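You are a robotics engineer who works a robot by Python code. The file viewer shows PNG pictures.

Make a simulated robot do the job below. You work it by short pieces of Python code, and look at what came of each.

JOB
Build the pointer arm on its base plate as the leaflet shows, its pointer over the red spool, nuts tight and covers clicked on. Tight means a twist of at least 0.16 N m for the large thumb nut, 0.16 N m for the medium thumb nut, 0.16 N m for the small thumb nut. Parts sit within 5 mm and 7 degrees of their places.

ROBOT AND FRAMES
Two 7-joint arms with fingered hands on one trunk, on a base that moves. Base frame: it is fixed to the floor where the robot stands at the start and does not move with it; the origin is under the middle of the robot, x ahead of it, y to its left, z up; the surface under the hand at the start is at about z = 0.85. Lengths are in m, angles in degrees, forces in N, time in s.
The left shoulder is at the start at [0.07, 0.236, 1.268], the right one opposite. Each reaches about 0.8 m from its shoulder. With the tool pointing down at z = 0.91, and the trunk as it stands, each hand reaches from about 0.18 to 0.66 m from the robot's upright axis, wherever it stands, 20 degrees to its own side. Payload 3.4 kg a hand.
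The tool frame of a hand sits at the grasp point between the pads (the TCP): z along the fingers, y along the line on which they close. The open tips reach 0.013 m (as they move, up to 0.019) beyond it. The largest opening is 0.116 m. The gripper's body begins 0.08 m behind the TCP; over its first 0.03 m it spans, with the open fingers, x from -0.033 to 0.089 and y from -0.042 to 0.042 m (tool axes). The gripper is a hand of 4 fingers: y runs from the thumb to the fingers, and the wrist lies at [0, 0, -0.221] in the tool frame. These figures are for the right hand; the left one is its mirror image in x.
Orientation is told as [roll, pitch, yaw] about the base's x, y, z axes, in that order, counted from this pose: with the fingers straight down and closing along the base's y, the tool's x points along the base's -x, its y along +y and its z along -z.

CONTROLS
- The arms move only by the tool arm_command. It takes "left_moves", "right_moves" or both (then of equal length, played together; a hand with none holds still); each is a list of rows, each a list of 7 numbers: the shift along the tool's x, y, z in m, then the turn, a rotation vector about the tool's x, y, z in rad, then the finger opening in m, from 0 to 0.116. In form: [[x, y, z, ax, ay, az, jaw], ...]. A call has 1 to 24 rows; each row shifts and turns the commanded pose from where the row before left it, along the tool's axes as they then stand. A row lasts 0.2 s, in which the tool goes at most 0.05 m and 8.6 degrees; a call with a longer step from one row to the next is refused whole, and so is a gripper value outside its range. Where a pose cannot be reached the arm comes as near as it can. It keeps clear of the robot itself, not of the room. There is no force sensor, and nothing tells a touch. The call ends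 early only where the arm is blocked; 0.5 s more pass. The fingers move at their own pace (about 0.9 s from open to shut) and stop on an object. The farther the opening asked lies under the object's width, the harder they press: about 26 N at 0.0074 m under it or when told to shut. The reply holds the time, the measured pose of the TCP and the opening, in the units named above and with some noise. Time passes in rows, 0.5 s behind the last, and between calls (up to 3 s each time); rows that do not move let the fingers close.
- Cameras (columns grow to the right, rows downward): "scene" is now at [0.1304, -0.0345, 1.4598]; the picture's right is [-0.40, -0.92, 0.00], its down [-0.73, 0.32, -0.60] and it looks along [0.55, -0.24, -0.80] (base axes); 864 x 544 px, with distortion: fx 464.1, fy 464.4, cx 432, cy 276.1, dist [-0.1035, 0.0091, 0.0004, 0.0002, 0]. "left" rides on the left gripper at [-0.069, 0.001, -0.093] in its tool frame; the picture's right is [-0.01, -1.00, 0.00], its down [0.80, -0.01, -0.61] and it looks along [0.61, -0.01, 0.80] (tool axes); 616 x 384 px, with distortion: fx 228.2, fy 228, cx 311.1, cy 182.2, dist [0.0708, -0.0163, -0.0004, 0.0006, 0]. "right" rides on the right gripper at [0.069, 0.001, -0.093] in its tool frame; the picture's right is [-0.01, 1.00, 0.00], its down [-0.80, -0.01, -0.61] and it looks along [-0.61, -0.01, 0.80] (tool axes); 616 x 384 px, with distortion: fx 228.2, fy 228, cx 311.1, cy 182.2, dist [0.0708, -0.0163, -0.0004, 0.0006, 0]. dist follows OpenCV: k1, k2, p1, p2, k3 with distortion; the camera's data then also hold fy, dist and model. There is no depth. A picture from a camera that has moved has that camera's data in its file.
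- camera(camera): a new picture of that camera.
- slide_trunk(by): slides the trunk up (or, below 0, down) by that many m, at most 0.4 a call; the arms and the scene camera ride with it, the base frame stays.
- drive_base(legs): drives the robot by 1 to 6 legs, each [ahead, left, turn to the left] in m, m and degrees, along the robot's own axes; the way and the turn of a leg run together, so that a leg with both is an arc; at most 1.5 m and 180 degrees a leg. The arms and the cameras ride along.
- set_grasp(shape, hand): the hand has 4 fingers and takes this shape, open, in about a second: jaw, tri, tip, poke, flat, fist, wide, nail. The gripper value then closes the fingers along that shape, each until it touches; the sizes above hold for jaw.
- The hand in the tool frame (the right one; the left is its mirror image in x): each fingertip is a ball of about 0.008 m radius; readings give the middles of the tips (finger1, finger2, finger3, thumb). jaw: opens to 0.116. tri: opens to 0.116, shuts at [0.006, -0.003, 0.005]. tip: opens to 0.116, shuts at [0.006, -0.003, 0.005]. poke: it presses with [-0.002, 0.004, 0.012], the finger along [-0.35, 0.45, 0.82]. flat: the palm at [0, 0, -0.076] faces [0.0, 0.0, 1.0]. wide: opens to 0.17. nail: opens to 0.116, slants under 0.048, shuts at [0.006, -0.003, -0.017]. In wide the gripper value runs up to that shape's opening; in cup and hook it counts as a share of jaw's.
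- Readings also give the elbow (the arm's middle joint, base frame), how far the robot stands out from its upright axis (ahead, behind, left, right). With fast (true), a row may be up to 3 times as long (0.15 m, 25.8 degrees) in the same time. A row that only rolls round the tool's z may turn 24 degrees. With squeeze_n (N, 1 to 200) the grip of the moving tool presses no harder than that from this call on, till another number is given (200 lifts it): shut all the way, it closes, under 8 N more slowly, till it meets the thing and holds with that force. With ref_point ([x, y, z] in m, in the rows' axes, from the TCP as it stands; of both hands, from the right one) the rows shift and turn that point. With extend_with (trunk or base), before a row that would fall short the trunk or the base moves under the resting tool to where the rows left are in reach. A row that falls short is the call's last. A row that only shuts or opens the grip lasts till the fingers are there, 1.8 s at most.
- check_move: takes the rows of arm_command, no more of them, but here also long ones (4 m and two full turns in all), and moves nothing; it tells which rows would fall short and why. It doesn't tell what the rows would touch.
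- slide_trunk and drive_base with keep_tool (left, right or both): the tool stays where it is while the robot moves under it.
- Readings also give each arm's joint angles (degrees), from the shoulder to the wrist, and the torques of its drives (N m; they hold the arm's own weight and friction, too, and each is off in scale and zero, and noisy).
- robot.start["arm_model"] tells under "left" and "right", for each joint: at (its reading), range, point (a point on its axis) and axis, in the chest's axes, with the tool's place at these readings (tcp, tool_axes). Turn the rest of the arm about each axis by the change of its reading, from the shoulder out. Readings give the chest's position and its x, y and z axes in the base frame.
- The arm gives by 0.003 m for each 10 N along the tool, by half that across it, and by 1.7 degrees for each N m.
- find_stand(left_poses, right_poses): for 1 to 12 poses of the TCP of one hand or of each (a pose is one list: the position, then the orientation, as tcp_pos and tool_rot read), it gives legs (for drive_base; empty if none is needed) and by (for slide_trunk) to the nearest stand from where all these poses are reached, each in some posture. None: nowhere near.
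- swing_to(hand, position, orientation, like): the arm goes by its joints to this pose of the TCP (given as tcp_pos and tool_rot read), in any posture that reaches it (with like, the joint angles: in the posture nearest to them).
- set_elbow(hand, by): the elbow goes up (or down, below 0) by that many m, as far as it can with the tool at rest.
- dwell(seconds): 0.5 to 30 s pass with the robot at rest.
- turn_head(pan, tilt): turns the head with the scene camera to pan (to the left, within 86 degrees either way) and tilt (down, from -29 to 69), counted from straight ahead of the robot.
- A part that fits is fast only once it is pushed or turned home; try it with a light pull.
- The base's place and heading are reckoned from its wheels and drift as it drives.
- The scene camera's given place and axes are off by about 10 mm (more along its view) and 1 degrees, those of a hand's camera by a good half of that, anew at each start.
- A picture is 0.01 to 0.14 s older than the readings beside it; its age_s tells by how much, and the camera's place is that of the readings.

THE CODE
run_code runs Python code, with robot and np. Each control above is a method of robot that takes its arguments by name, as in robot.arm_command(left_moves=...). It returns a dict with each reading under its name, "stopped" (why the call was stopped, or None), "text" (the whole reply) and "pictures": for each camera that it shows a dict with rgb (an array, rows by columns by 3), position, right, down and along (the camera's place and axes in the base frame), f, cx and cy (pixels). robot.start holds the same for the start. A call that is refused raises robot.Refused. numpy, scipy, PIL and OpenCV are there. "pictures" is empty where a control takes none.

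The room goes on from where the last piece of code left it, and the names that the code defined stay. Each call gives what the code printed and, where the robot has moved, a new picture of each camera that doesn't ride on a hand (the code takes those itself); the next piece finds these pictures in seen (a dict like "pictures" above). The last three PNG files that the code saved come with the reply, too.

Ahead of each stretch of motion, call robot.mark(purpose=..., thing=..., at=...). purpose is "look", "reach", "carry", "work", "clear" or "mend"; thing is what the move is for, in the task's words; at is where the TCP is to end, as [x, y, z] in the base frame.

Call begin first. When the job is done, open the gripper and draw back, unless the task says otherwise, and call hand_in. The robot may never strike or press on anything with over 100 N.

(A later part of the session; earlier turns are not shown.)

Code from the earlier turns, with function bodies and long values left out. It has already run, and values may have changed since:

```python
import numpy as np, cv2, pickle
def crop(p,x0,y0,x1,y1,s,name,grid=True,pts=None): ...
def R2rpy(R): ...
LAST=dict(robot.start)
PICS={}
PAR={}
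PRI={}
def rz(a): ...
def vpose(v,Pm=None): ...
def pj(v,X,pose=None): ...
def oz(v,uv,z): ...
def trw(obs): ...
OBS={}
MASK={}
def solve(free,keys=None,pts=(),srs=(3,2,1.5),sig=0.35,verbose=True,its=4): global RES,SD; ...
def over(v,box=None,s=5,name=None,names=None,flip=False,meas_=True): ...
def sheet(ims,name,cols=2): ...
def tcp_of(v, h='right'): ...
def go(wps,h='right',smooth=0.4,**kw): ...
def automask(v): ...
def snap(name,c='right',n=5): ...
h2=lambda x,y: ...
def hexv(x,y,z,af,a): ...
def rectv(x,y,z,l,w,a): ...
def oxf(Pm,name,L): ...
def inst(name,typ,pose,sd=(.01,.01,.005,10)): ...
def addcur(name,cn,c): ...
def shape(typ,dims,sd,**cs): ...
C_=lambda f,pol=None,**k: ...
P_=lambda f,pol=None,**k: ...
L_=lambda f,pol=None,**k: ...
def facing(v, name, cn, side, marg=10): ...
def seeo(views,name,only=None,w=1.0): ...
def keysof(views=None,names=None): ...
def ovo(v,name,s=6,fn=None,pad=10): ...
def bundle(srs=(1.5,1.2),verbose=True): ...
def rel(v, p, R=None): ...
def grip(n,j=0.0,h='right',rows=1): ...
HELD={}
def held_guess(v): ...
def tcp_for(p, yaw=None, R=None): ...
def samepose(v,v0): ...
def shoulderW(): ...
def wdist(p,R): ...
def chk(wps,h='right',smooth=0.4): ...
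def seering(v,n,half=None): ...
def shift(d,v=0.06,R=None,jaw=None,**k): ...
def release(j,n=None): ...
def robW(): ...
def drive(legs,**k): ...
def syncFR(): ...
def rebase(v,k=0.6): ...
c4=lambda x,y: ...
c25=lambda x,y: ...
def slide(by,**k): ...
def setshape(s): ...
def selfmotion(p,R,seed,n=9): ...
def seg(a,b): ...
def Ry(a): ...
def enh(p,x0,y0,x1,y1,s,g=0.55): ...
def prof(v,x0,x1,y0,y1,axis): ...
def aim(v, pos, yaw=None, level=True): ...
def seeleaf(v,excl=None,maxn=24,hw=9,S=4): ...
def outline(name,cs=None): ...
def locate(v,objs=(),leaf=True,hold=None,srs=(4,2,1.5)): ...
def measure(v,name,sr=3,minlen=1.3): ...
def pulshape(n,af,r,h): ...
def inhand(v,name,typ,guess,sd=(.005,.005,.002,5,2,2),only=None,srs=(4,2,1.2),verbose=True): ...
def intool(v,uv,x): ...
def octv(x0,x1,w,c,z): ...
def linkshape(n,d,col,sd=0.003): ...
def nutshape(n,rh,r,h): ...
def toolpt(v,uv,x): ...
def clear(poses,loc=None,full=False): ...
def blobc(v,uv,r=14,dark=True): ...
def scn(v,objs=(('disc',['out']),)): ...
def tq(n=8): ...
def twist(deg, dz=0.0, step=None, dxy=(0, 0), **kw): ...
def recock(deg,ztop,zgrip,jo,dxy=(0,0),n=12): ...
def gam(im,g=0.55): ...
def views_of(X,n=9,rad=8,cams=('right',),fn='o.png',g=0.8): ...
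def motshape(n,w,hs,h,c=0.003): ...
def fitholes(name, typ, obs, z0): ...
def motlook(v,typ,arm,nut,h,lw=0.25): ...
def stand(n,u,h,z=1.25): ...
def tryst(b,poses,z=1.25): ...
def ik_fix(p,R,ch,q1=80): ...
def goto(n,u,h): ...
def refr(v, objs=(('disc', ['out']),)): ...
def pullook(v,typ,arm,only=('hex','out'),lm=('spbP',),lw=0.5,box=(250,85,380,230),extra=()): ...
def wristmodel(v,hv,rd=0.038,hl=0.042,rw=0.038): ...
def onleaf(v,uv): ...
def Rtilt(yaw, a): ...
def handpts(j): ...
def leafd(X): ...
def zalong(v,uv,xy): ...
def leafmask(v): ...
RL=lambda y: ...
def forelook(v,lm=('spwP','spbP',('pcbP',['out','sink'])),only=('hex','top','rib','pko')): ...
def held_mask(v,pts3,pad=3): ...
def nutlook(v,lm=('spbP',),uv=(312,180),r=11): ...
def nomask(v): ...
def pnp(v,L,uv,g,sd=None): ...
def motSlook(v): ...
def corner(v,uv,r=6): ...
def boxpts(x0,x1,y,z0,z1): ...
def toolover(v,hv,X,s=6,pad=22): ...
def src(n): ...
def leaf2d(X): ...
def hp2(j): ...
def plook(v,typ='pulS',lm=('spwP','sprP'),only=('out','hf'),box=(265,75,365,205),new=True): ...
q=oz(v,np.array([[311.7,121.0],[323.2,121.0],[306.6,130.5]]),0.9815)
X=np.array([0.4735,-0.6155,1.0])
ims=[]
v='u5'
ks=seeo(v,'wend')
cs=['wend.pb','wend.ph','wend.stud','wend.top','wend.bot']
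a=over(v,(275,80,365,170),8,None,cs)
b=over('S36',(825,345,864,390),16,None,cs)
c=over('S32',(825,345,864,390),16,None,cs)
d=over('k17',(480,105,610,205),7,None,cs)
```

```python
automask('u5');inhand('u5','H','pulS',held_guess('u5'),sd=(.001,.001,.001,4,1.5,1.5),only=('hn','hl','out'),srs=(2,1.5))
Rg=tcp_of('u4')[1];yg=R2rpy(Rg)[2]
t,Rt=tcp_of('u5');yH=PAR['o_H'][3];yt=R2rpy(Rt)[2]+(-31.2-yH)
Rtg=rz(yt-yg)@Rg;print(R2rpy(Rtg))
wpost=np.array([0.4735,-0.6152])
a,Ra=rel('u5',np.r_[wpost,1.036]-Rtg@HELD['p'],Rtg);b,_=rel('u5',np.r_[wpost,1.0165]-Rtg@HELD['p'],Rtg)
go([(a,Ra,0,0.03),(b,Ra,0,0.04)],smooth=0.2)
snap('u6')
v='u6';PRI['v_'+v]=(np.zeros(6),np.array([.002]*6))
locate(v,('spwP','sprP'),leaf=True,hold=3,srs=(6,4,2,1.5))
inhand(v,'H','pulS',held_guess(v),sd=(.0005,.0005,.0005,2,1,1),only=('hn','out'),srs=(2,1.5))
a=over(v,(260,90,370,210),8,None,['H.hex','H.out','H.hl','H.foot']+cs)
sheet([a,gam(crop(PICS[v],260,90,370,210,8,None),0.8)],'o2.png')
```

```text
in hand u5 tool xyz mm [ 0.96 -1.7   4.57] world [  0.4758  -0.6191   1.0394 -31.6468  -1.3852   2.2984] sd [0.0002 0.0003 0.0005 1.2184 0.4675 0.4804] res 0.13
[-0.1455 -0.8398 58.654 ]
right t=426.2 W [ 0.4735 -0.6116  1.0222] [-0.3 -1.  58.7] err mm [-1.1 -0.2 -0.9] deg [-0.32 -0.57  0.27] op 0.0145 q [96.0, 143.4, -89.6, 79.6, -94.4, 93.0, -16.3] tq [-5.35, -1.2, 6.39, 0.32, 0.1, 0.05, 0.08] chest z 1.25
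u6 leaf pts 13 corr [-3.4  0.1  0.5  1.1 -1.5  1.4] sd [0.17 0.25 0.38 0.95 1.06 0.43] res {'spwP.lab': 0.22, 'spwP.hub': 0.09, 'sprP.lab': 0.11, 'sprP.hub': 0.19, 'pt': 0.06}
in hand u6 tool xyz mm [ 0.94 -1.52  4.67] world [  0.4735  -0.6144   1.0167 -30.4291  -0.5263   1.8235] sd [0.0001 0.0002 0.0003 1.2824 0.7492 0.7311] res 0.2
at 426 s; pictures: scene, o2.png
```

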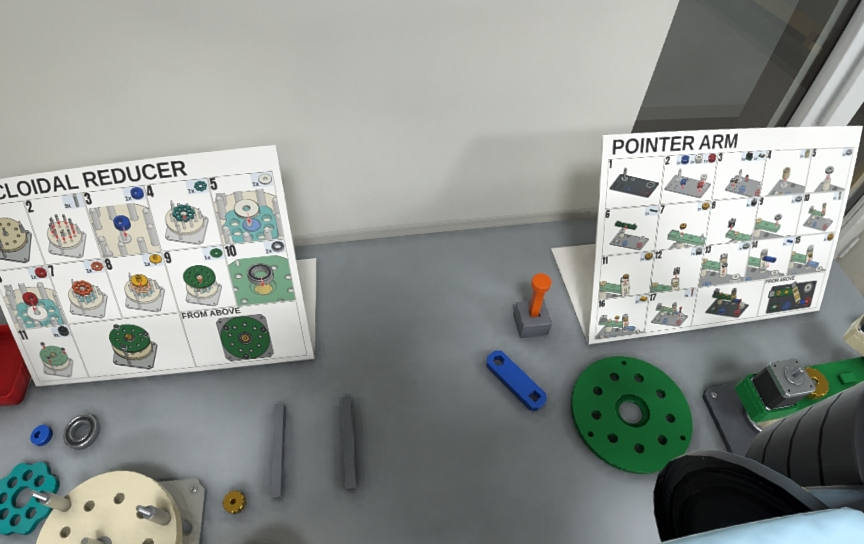

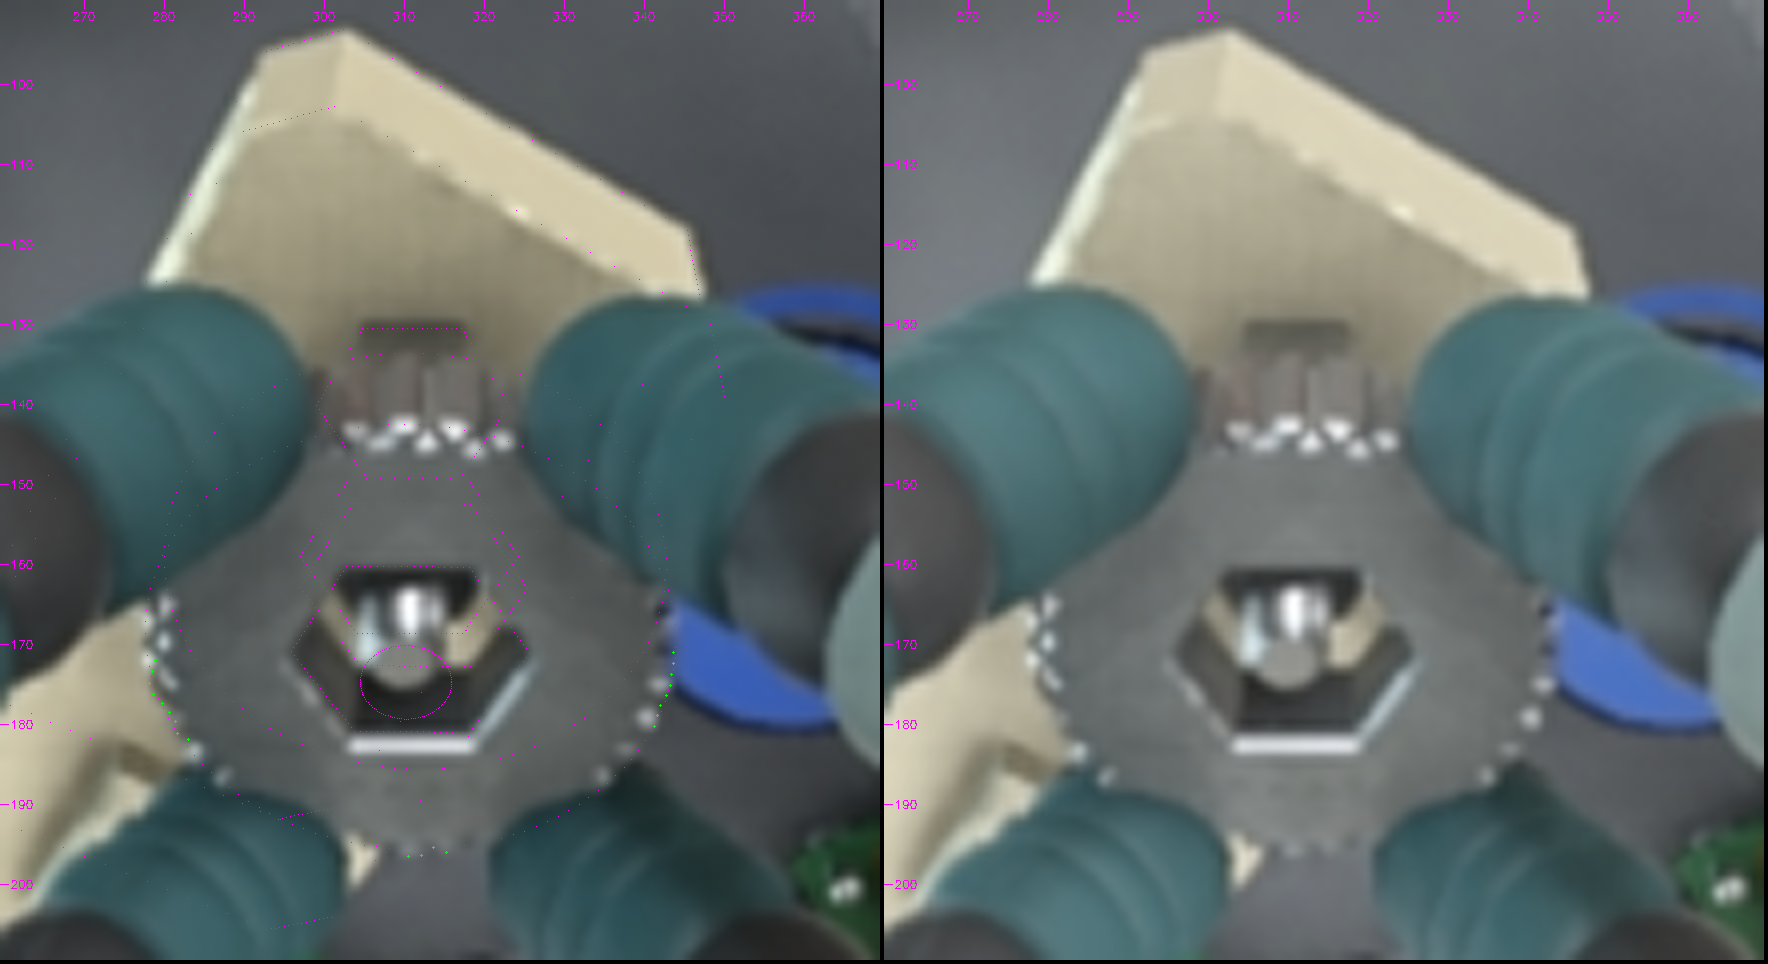

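```python
for k in keysof(None,['wend']):del OBS[k]
ks=[]
for v in ('u5','u6'):
    automask(v);PAR['o_H']=np.array(held_guess(v));MASK[v]=MASK[v]|held_mask(v,outline('H'),0)
    ks+=seeo(v,'wend',['top','bot'])
PAR['o_wend'][:3]=[0.4735,-0.6152,0.981]
solve(['o_wend','d_wend'],keys=ks,srs=(2,1.5,1.2))
zt=PAR['o_wend'][2]
for z in (0.979,0.981,0.983):
    for v,uv in (('u5',[[311.8,120.9],[323.2,120.9]]),('u6',[[304.6,129.6],[317.8,129.8]])):
        q=oz(v,np.array(uv),z);m=q.mean(0)[:2];print(z,v,m+0.0068*np.array([np.cos(np.radians(58.9)),np.sin(np.radians(58.9))]),np.linalg.norm(q[0]-q[1])*1.732)
print(trw([('u5',(309.8,88.7)),('u6',(302.8,93.0))]),trw([('u5',(348.2,111.5)),('u6',(345.8,118.0))]))
for z in (1.014,1.016,1.018):print(oz('u6',np.array([309.6,172.6]),z))
print('hex top far edge',[oz('u6',np.array([[303.5,163.],[317,166.]]),z).round(4) for z in (1.001,1.003)])
print('pulley',PAR['o_H'],oxf(PAR,'H',np.array([[0,0,-.0096]])))
```

```text
med|r| {'u5': 0.05, 'u6': 0.05}
o_wend [   0.4736   -0.6152    0.9831 -151.2807] sd [0.0009 0.0007 0.0013 0.2769]
d_wend [0.0136 0.0436 0.0189 0.0187 0.005  0.0232 0.038  0.003 ] sd [0.0005 0.0004 0.0009 0.0009 0.0001 0.002  0.002  0.001 ]
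0.979 u5 [ 0.4736 -0.6146] 0.014552316771425822
0.979 u6 [ 0.4736 -0.6144] 0.014877877435458306
0.981 u5 [ 0.4732 -0.6153] 0.01437275619773299
0.981 u6 [ 0.4731 -0.6152] 0.01466225323477692
0.983 u5 [ 0.4728 -0.616 ] 0.01419319562404014
0.983 u6 [ 0.4726 -0.616 ] 0.014446629034095508
(array([ 0.4649, -0.6395,  0.9665]), [array([0.2, 0.1]), array([-0.2, -0.1])]) (array([ 0.4491, -0.6079,  0.9613]), [array([-0.1, -0. ]), array([0.1, 0. ])])
[ 0.4752 -0.6128  1.014 ]
[ 0.4744 -0.614   1.016 ]
[ 0.4736 -0.6152  1.018 ]
hex top far edge [array([[ 0.4798, -0.6129,  1.001 ],
       [ 0.4738, -0.6067,  1.001 ]]), array([[ 0.479 , -0.614 ,  1.003 ],
       [ 0.4732, -0.6079,  1.003 ]])]
pulley [  0.4735  -0.6144   1.0167 -30.4448  -0.526    1.8235] [[ 0.4732 -0.6145  1.0071]]
at 426 s; pictures: none, as the robot has not moved
```

```python
shift([-0.0003,-0.0008,-0.001],0.02,quiet=True)
shift([0,0,-0.006],0.025)
def plook2(v,lm=('spwP','sprP'),box=(260,90,370,210),fn='o1.png',only=('hn','out')):
    snap(v);PRI['v_'+v]=(np.zeros(6),np.array([.002]*6))
    locate(v,lm,leaf=True,hold=3,srs=(6,4,2,1.5))
    inhand(v,'H','pulS',held_guess(v),sd=(.0005,.0005,.001,2,1,1),only=only,srs=(2,1.5))
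    a=over(v,box,8,None,['H.hex','H.out','H.foot']+cs)
    sheet([a,gam(crop(PICS[v],*box,8,None),0.8)],fn);print(LAST['right_fingertips'])
plook2('u7')
```

```text
right t=428.6 W [ 0.4725 -0.6136  1.0144] [-0.3 -1.  58.7] err mm [-1.8 -1.4 -1.7] deg [-0.32 -0.57  0.27] op 0.0147 q [96.4, 143.3, -90.7, 79.3, -94.6, 92.1, -16.6] tq [-5.42, -1.22, 6.28, 0.29, 0.11, 0.08, 0.08] chest z 1.25
u7 leaf pts 12 corr [-1.1 -0.6 -0.4  0.8 -1.3 -1.6] sd [0.17 0.26 0.36 1.05 1.05 0.44] res {'spwP.lab': 0.23, 'spwP.hub': 0.1, 'sprP.lab': 0.1, 'sprP.hub': 0.21, 'pt': 0.08}
in hand u7 tool xyz mm [ 0.88 -1.52  4.61] world [  0.4732  -0.6153   1.0097 -30.7889  -0.6916   1.9183] sd [0.0002 0.0002 0.0004 1.248  0.7325 0.7146] res 0.19
[[0.0184, 0.0134, 0.0042], [-0.0194, 0.013, 0.0044], [-0.0187, -0.0129, 0.0039], [0.0194, -0.0145, 0.0037]]
at 429 s; pictures: scene, o1.png
```

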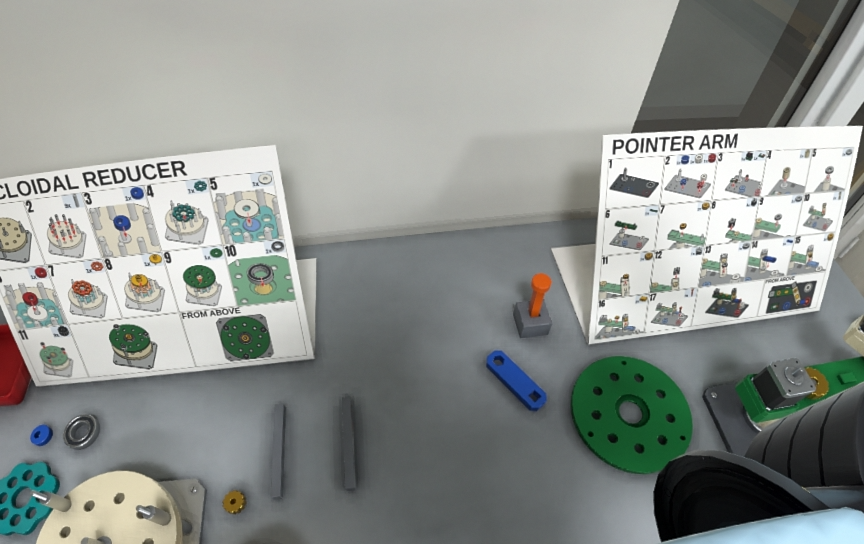

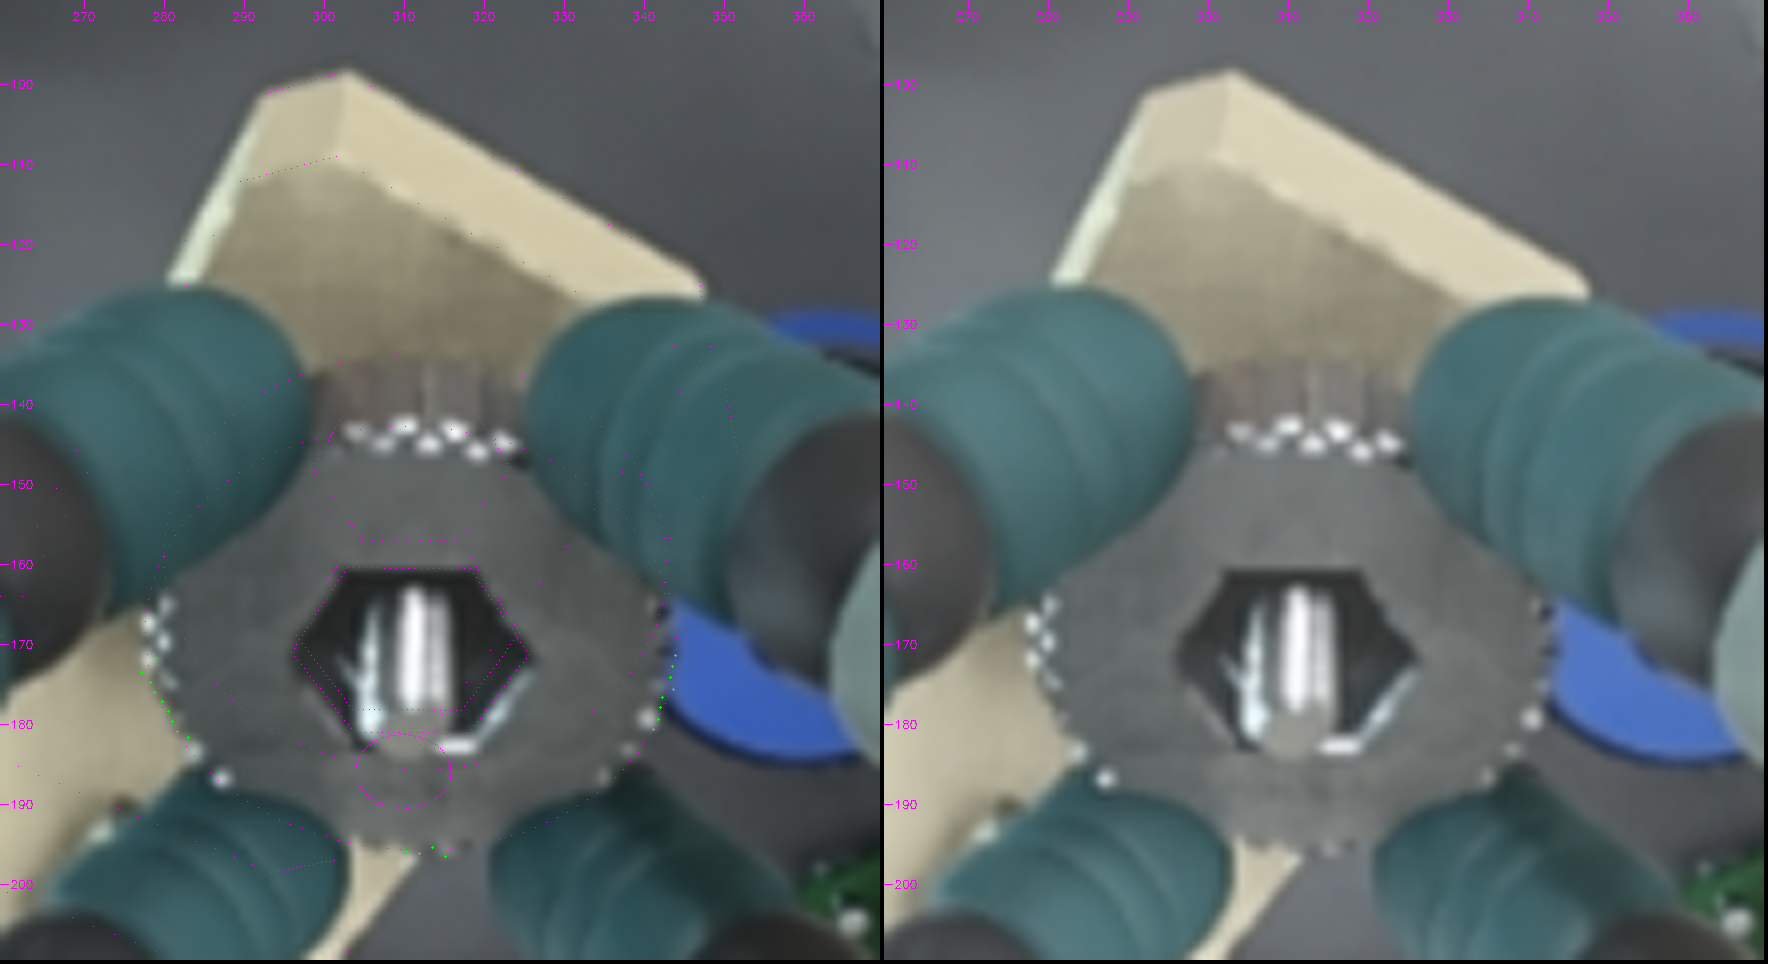

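```python
shift([0,0,-0.0178],0.03)
plook2('u8',fn='o2.png',box=(260,100,370,220))
```

```text
right t=430.1 W [ 0.4731 -0.6146  0.9978] [-0.3 -1.  58.7] err mm [-1.3 -2.4 -0.5] deg [-0.32 -0.57  0.27] op 0.0144 q [97.6, 143.1, -93.5, 78.5, -95.0, 89.8, -16.8] tq [-5.48, -1.67, 6.17, 0.32, 0.02, 0.05, 0.09] chest z 1.25
u8 leaf pts 11 corr [-2.3 -0.1 -0.4  2.3 -3.   0.2] sd [0.13 0.26 0.32 1.1  0.95 0.45] res {'spwP.lab': 0.2, 'spwP.hub': 0.08, 'sprP.lab': 0.14, 'sprP.hub': 0.26, 'pt': 0.07}
in hand u8 tool xyz mm [ 1.25 -0.89  4.52] world [  0.4732  -0.6162   0.9921 -29.5965  -1.2321   0.6884] sd [0.0002 0.0003 0.0005 1.3049 0.7867 0.807 ] res 0.37
[[0.0184, 0.0134, 0.0042], [-0.0194, 0.013, 0.0044], [-0.0187, -0.0129, 0.0039], [0.0194, -0.0145, 0.0037]]
at 430 s; pictures: scene, o2.png
```

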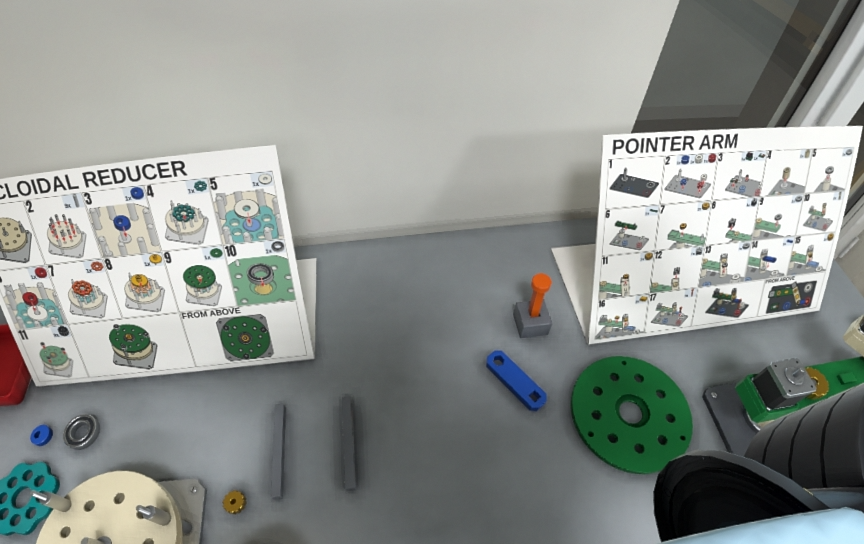

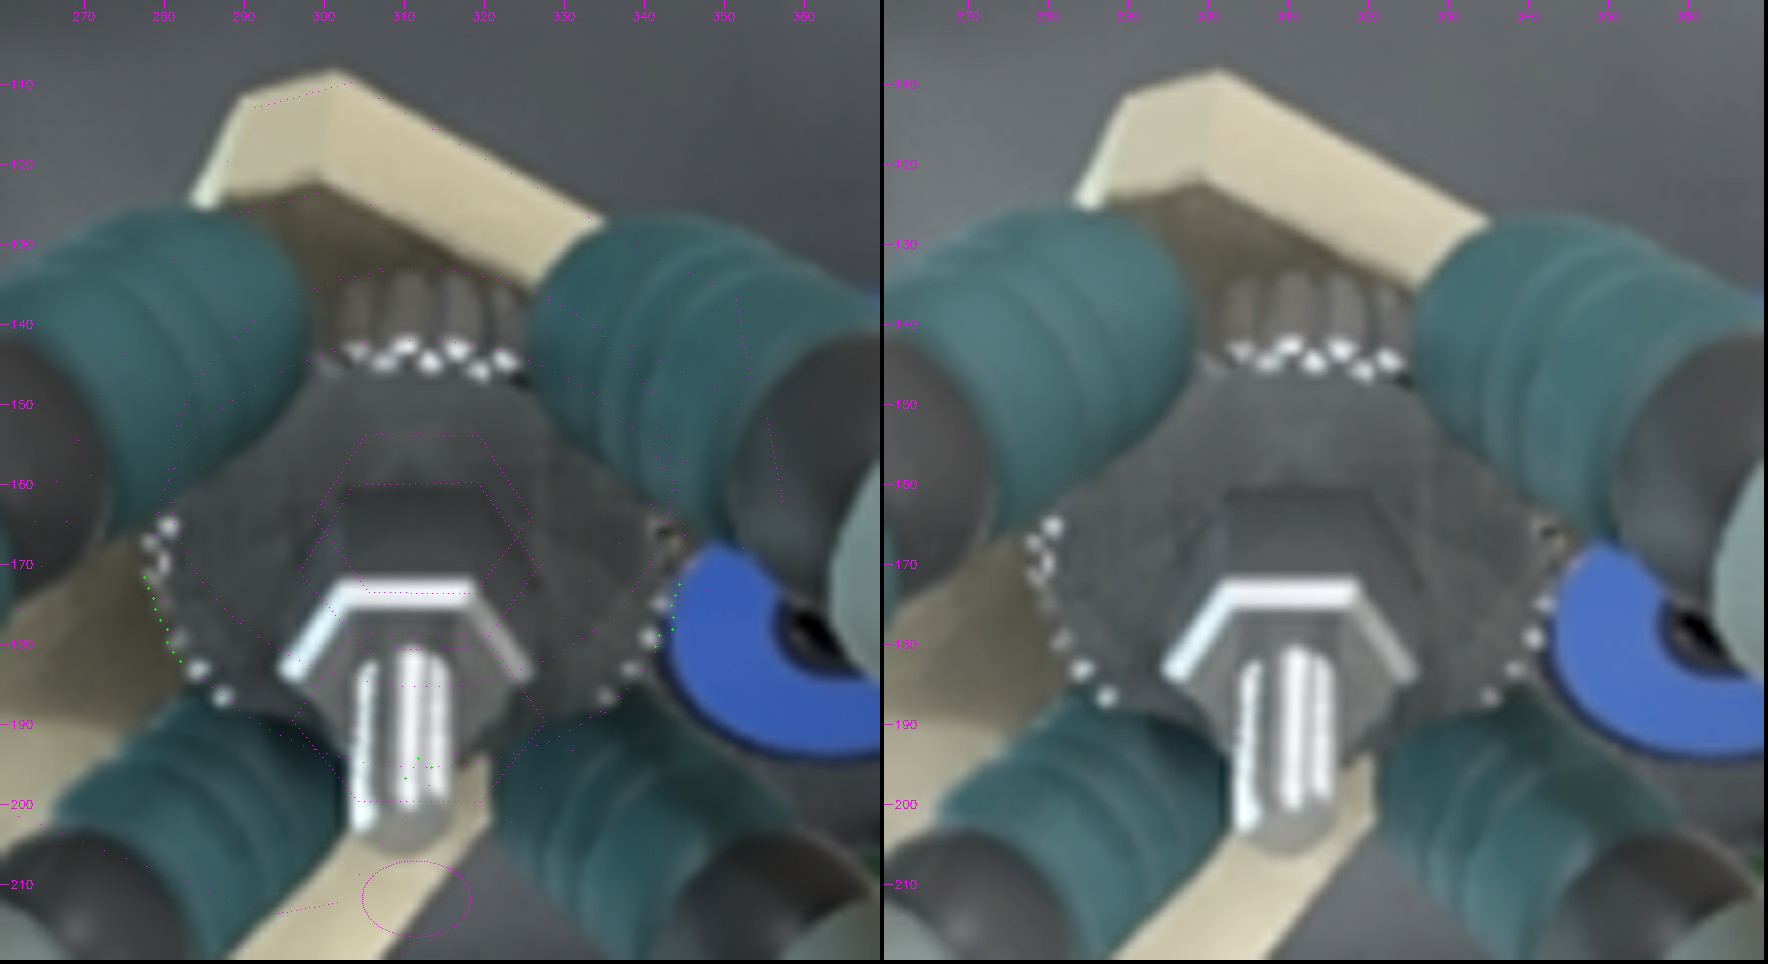

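```python
shift([0.0003,0.0005,-0.0018],0.02)
plook2('u9',fn='o1.png',box=(260,100,370,220))
views_of([0.686,-0.09,0.861],n=9,rad=16,cams=('right',),fn='p1.png')
```

```text
right t=431.2 W [ 0.4726 -0.6136  0.9959] [-0.3 -1.  58.7] err mm [-2.  -1.9 -0.6] deg [-0.32 -0.57  0.27] op 0.0146 q [97.7, 143.3, -93.7, 78.8, -95.1, 89.7, -16.8] tq [-5.74, -1.64, 6.27, 0.12, 0.03, 0.1, 0.09] chest z 1.25
u9 leaf pts 11 corr [-1.6 -0.4 -0.1  1.2 -1.9  1.5] sd [0.13 0.25 0.32 1.09 0.94 0.45] res {'spwP.lab': 0.22, 'spwP.hub': 0.11, 'sprP.lab': 0.11, 'sprP.hub': 0.21, 'pt': 0.07}
in hand u9 tool xyz mm [ 1.34 -0.9   4.36] world [  0.4727  -0.6157   0.9907 -29.1504  -1.7394  -0.5531] sd [0.0002 0.0003 0.0005 1.2685 0.8413 0.7951] res 0.24
[[0.0184, 0.0134, 0.0042], [-0.0194, 0.013, 0.0044], [-0.0187, -0.0129, 0.0039], [0.0194, -0.0145, 0.0037]]
[(0.163, 'j2'), (0.165, 'v2'), (0.165, 'v3'), (0.168, 'g4'), (0.181, 'g1'), (0.194, 'j1'), (0.247, 'v1'), (0.27, 'g7'), (0.27, 'g8'), (0.271, 'w1'), (0.294, 'a1'), (0.297, 'p2'), (0.297, 'p3'), (0.297, 'g6'), (0.358, 'm1'), (0.384, 'v0'), (0.427, 'm7'), (0.429, 'm6'), (0.433, 'm5'), (0.442, 'm4'), (0.449, 'g5'), (0.456, 'g11'), (0.463, 'g10'), (0.465, 'n16'), (0.468, 'n22'), (0.47, 'g9'), (0.477, 'v4'), (0.477, 'v6'), (0.483, 'v5'), (0.495, 'a6'), (0.499, 'a5'), (0.503, 'a4'), (0.514, 'a3'), (0.522, 'R1'), (0.571, 'j9'), (0.584, 'j3'), (0.594, 'q9'), (0.596, 'R0'), (0.597, 'q7'), (0.601, 'q6'), (0.602, 'k13'), (0.611, 'q5'), (0.685, 'u7'), (0.686, 'u6'), (0.697, 'u5')]
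at 431 s; pictures: scene, o1.png, p1.png
```

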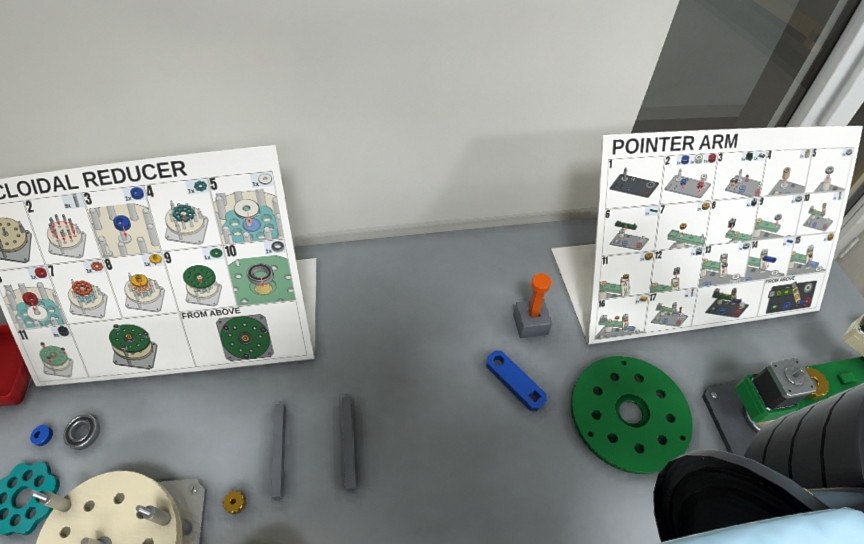

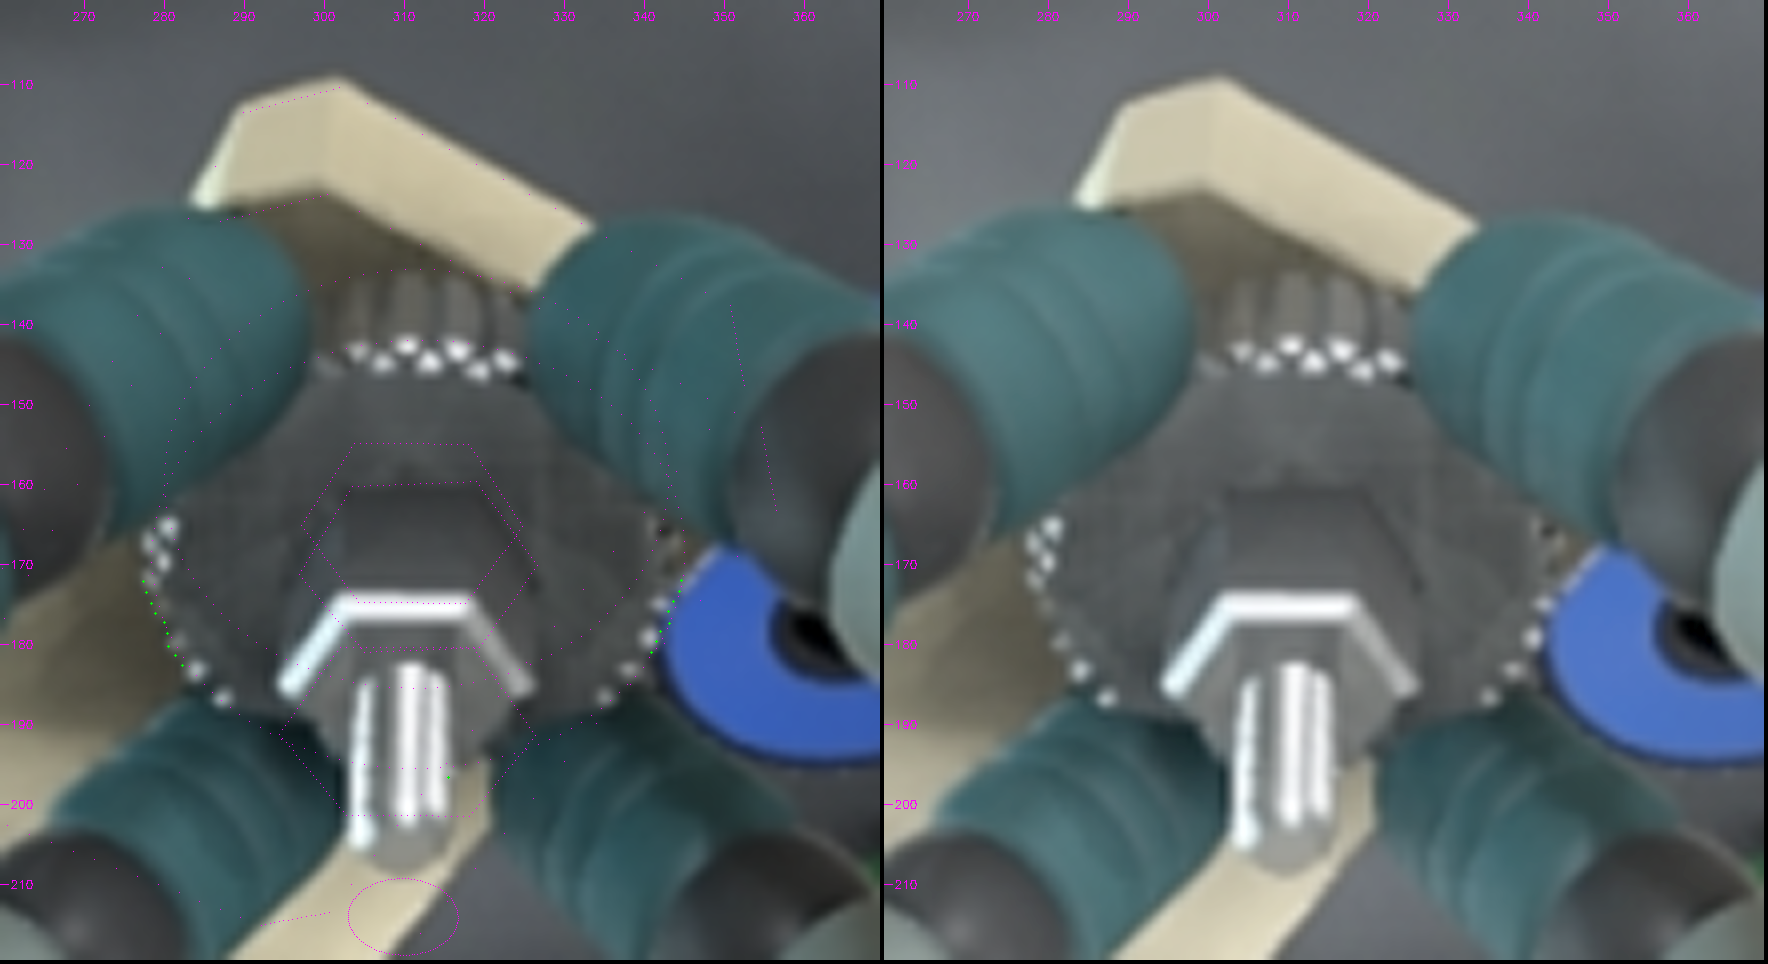

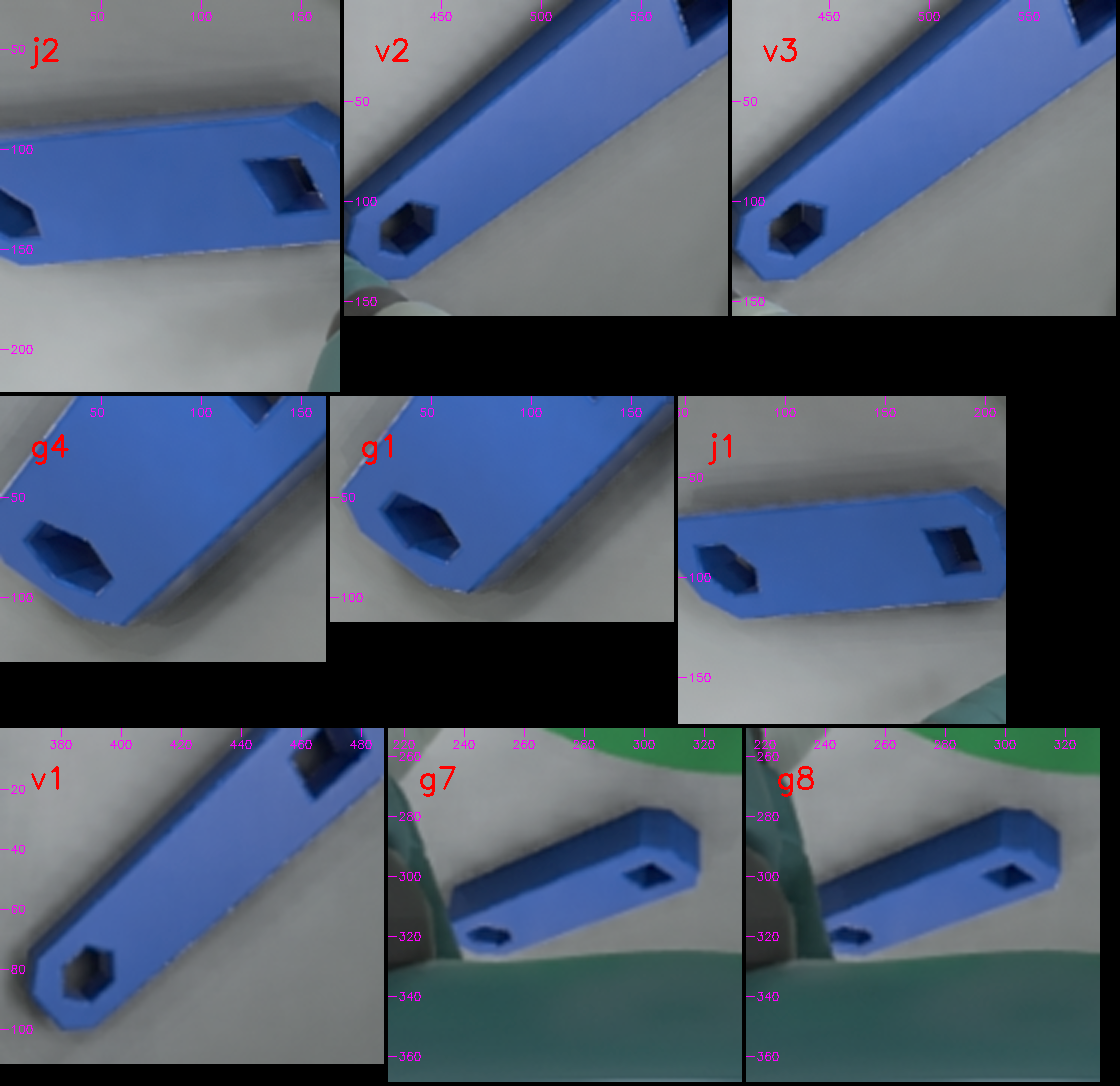

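```python
shape('blu',[0.0141,0.029,0.0135,0.07,0.013,0.014,0.014,0.005],[.001,.003,.003,.002,.002,.003,.003,.002],
  hex=P_(lambda d:hexv(0,0,-.0007,d[0],0),1),
  hn=P_(lambda d:hexv(0,0,-.0007,d[0],0),None,side='near',opt=1),
  hl=P_(lambda d:hexv(0,0,-d[2]+.0007,d[0],0),None,side='far',opt=1,inside='hex'),
  sq=P_(lambda d:rectv(d[3],0,-.0007,d[4],d[4],0),1),
  top=P_(lambda d:octv(-d[5],d[3]+d[6],d[1],d[7],-.0006),None,side='far'),
  bot=P_(lambda d:octv(-d[5],d[3]+d[6],d[1],d[7],-d[2]+.0006),None,side='near',w=0.5))
print(trw([('j1',(71,96)),('v1',(389,81.5)),('g7',(248.5,319.5))]),trw([('j1',(184,87)),('g7',(301,299.5))]))
inst('blu','blu',[0.716,-0.072,0.862,-149],sd=(.005,.005,.003,4))
bc=['blu.hex','blu.sq','blu.top','blu.bot']
vs=['j1','v1','g7','v3']
for v in vs:print(v,'v_'+v in PAR, PAR.get('v_'+v))
sheet([ovo(v,'blu',5) for v in vs],'o2.png')
```

```text
(array([ 0.716 , -0.0723,  0.8621]), [array([1.1, 0.6]), array([-0.7, -0.4]), array([0.1, 0.6])]) (array([ 0.6564, -0.1086,  0.8616]), [array([0.3, 0.1]), array([-0.2,  0.1])])
j1 True [ 0.0005 -0.0017  0.0009 -0.0013  0.0011 -0.0002]
v1 True [-0.0005 -0.0001 -0.0001 -0.0006 -0.0003  0.0014]
g7 True [-0.001   0.0004  0.0002 -0.0022  0.0002 -0.0042]
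v3 True [ 0.0002 -0.0009  0.     -0.0012  0.001  -0.0004]
at 431 s; pictures: o2.png
```

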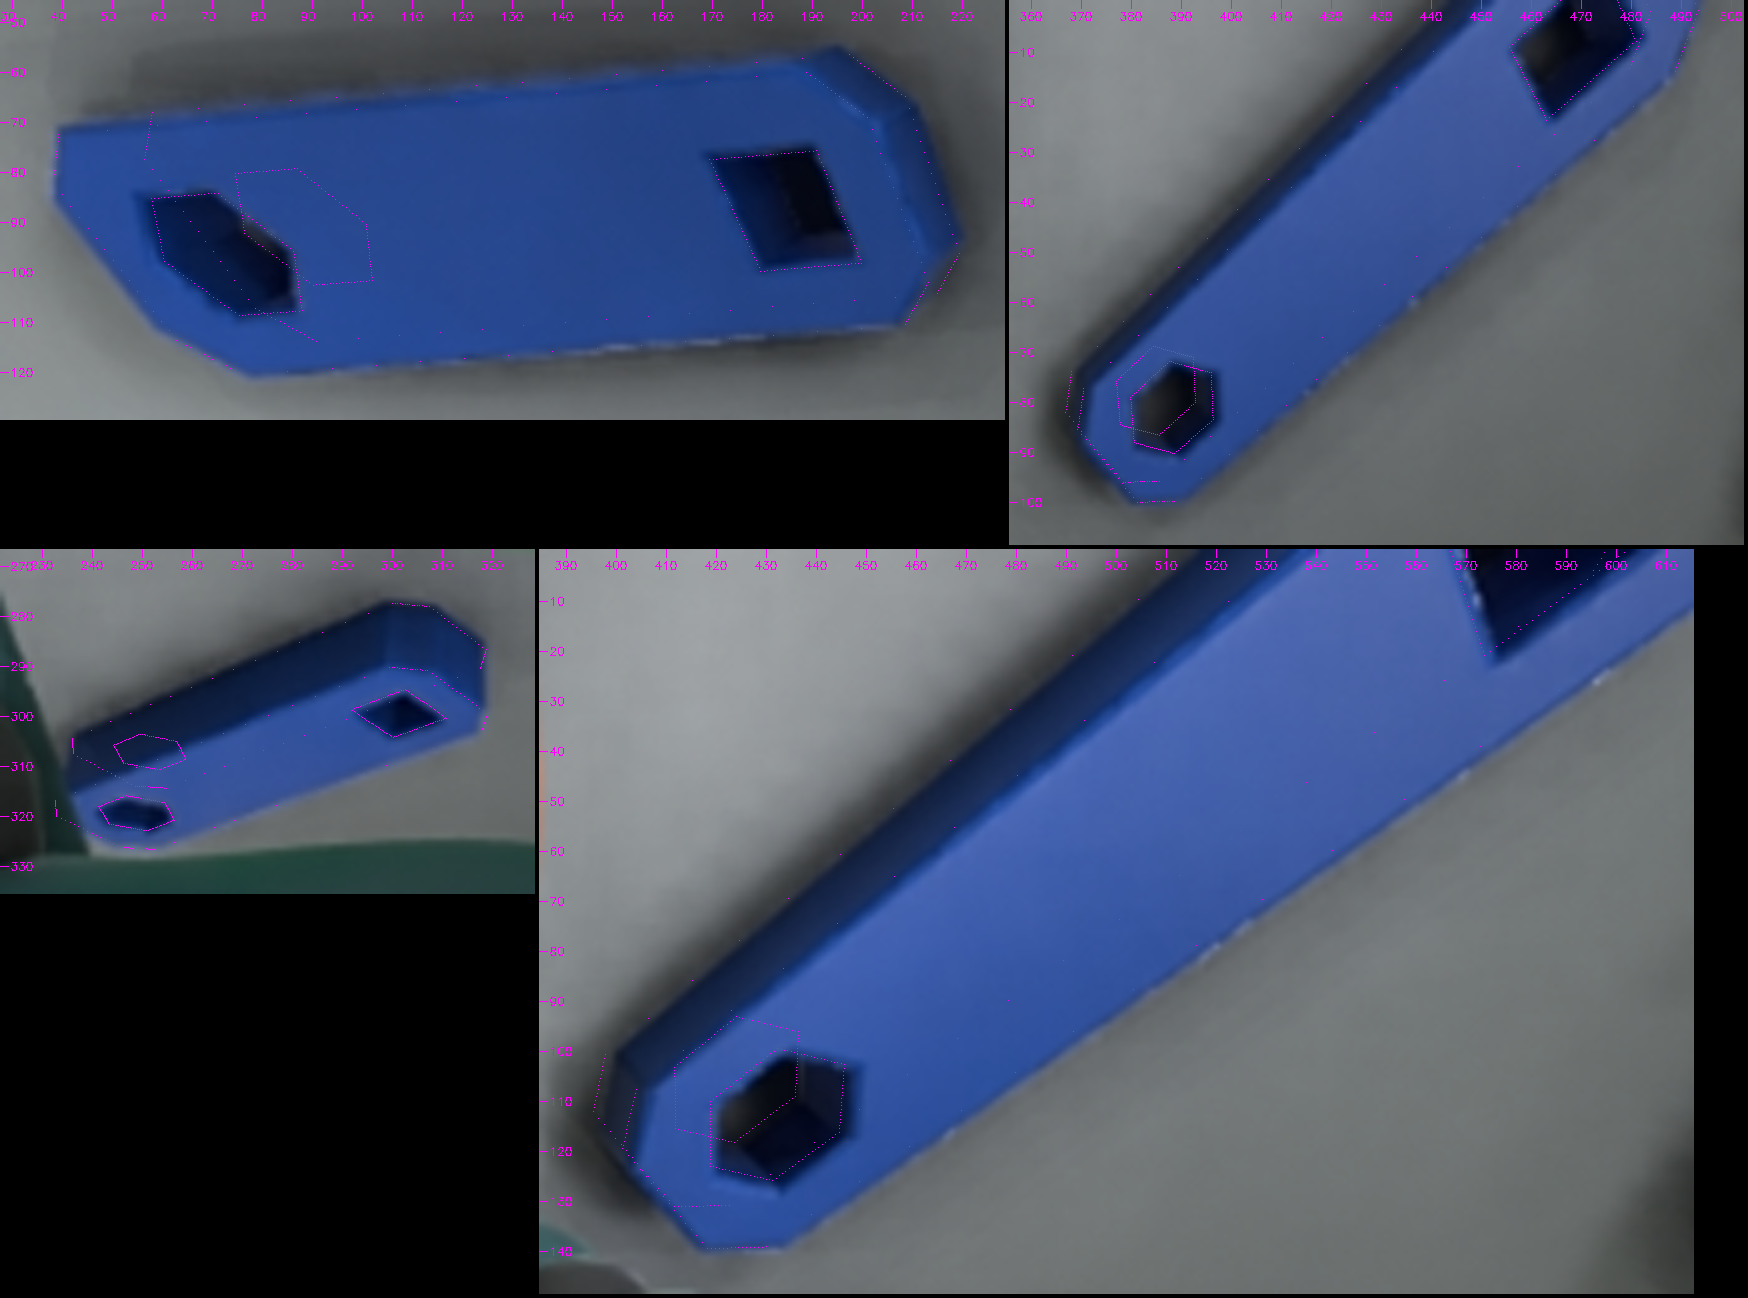

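```python
PAR['o_blu'][:2]+=[-0.0003,-0.0005]
ks=seeo(vs,'blu')
for v in vs:PRI['v_'+v]=(PAR['v_'+v].copy(),np.array([.0007]*3+[.002]*3))
sv={v:PAR['v_'+v].copy() for v in vs}
solve(['o_blu','d_blu']+['v_'+v for v in vs],keys=ks,srs=(3,2,1.5,1.2))
sheet([ovo(v,'blu',5) for v in vs],'o1.png')
for v in vs:print(v,((PAR['v_'+v]-sv[v])*1000).round(1));PAR['v_'+v]=sv[v]
b=robW();b=(b[0][0],b[0][1],b[1]);print(b)
ob=PAR['o_blu']
def ontool(o,s,z): return oxf({'o_x':o},'x',np.array([[s,0,z]]))[0]
tryst(b,[('pickA',ontool(ob,0.02,0.002),ob[3]+180),('pickB',ontool(ob,0.02,0.002),ob[3]),('placeA',[0.473,-0.635,1.005],89),('placeB',[0.473,-0.635,1.005],-91)])
```

```text
med|r| {'g7': 0.16, 'j1': 0.15, 'v1': 0.22, 'v3': 0.22}
o_blu [   0.7157   -0.0718    0.8631 -148.746 ] sd [0.0004 0.0006 0.0006 0.084 ]
d_blu [0.0144 0.0292 0.015  0.07   0.013  0.0146 0.0146 0.0066] sd [0.0001 0.0002 0.0002 0.0002 0.0001 0.0001 0.0002 0.0001]
j1 [ 0.3  0.7 -0.1  0.4  1.1 -0.3]
v1 [-0.1 -0.1 -0.4 -0.5  0.5 -0.6]
g7 [-0.4 -0.2  0.3  2.3 -0.4  1.4]
v3 [ 0.2 -0.4  0.2 -0.2 -0.1  0.7]
(np.float64(0.29637475403690017), np.float64(0.07135087201126901), np.float64(16.123689445363237))
stand (np.float64(0.29637475403690017), np.float64(0.07135087201126901), np.float64(16.123689445363237)) S [ 0.426 -0.137  1.25 ]
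  pickA    d 0.323 hor 0.278 az   -5 [  67.   71.  -98.  124. -114.   70.  133.] e 0.0000
  pickB    d 0.323 hor 0.278 az   -5 [  69.   70. -101.  124. -114.   70.  -47.] e 0.0000
  placeA   d 0.500 hor 0.500 az -101 [ 79. 138. -98.  72. -78.  79. -50.] e 0.0000
  placeB   d 0.500 hor 0.500 az -101 [ 80. 138. -97.  72. -79.  79. 130.] e 0.0000
at 431 s; pictures: o1.png
```

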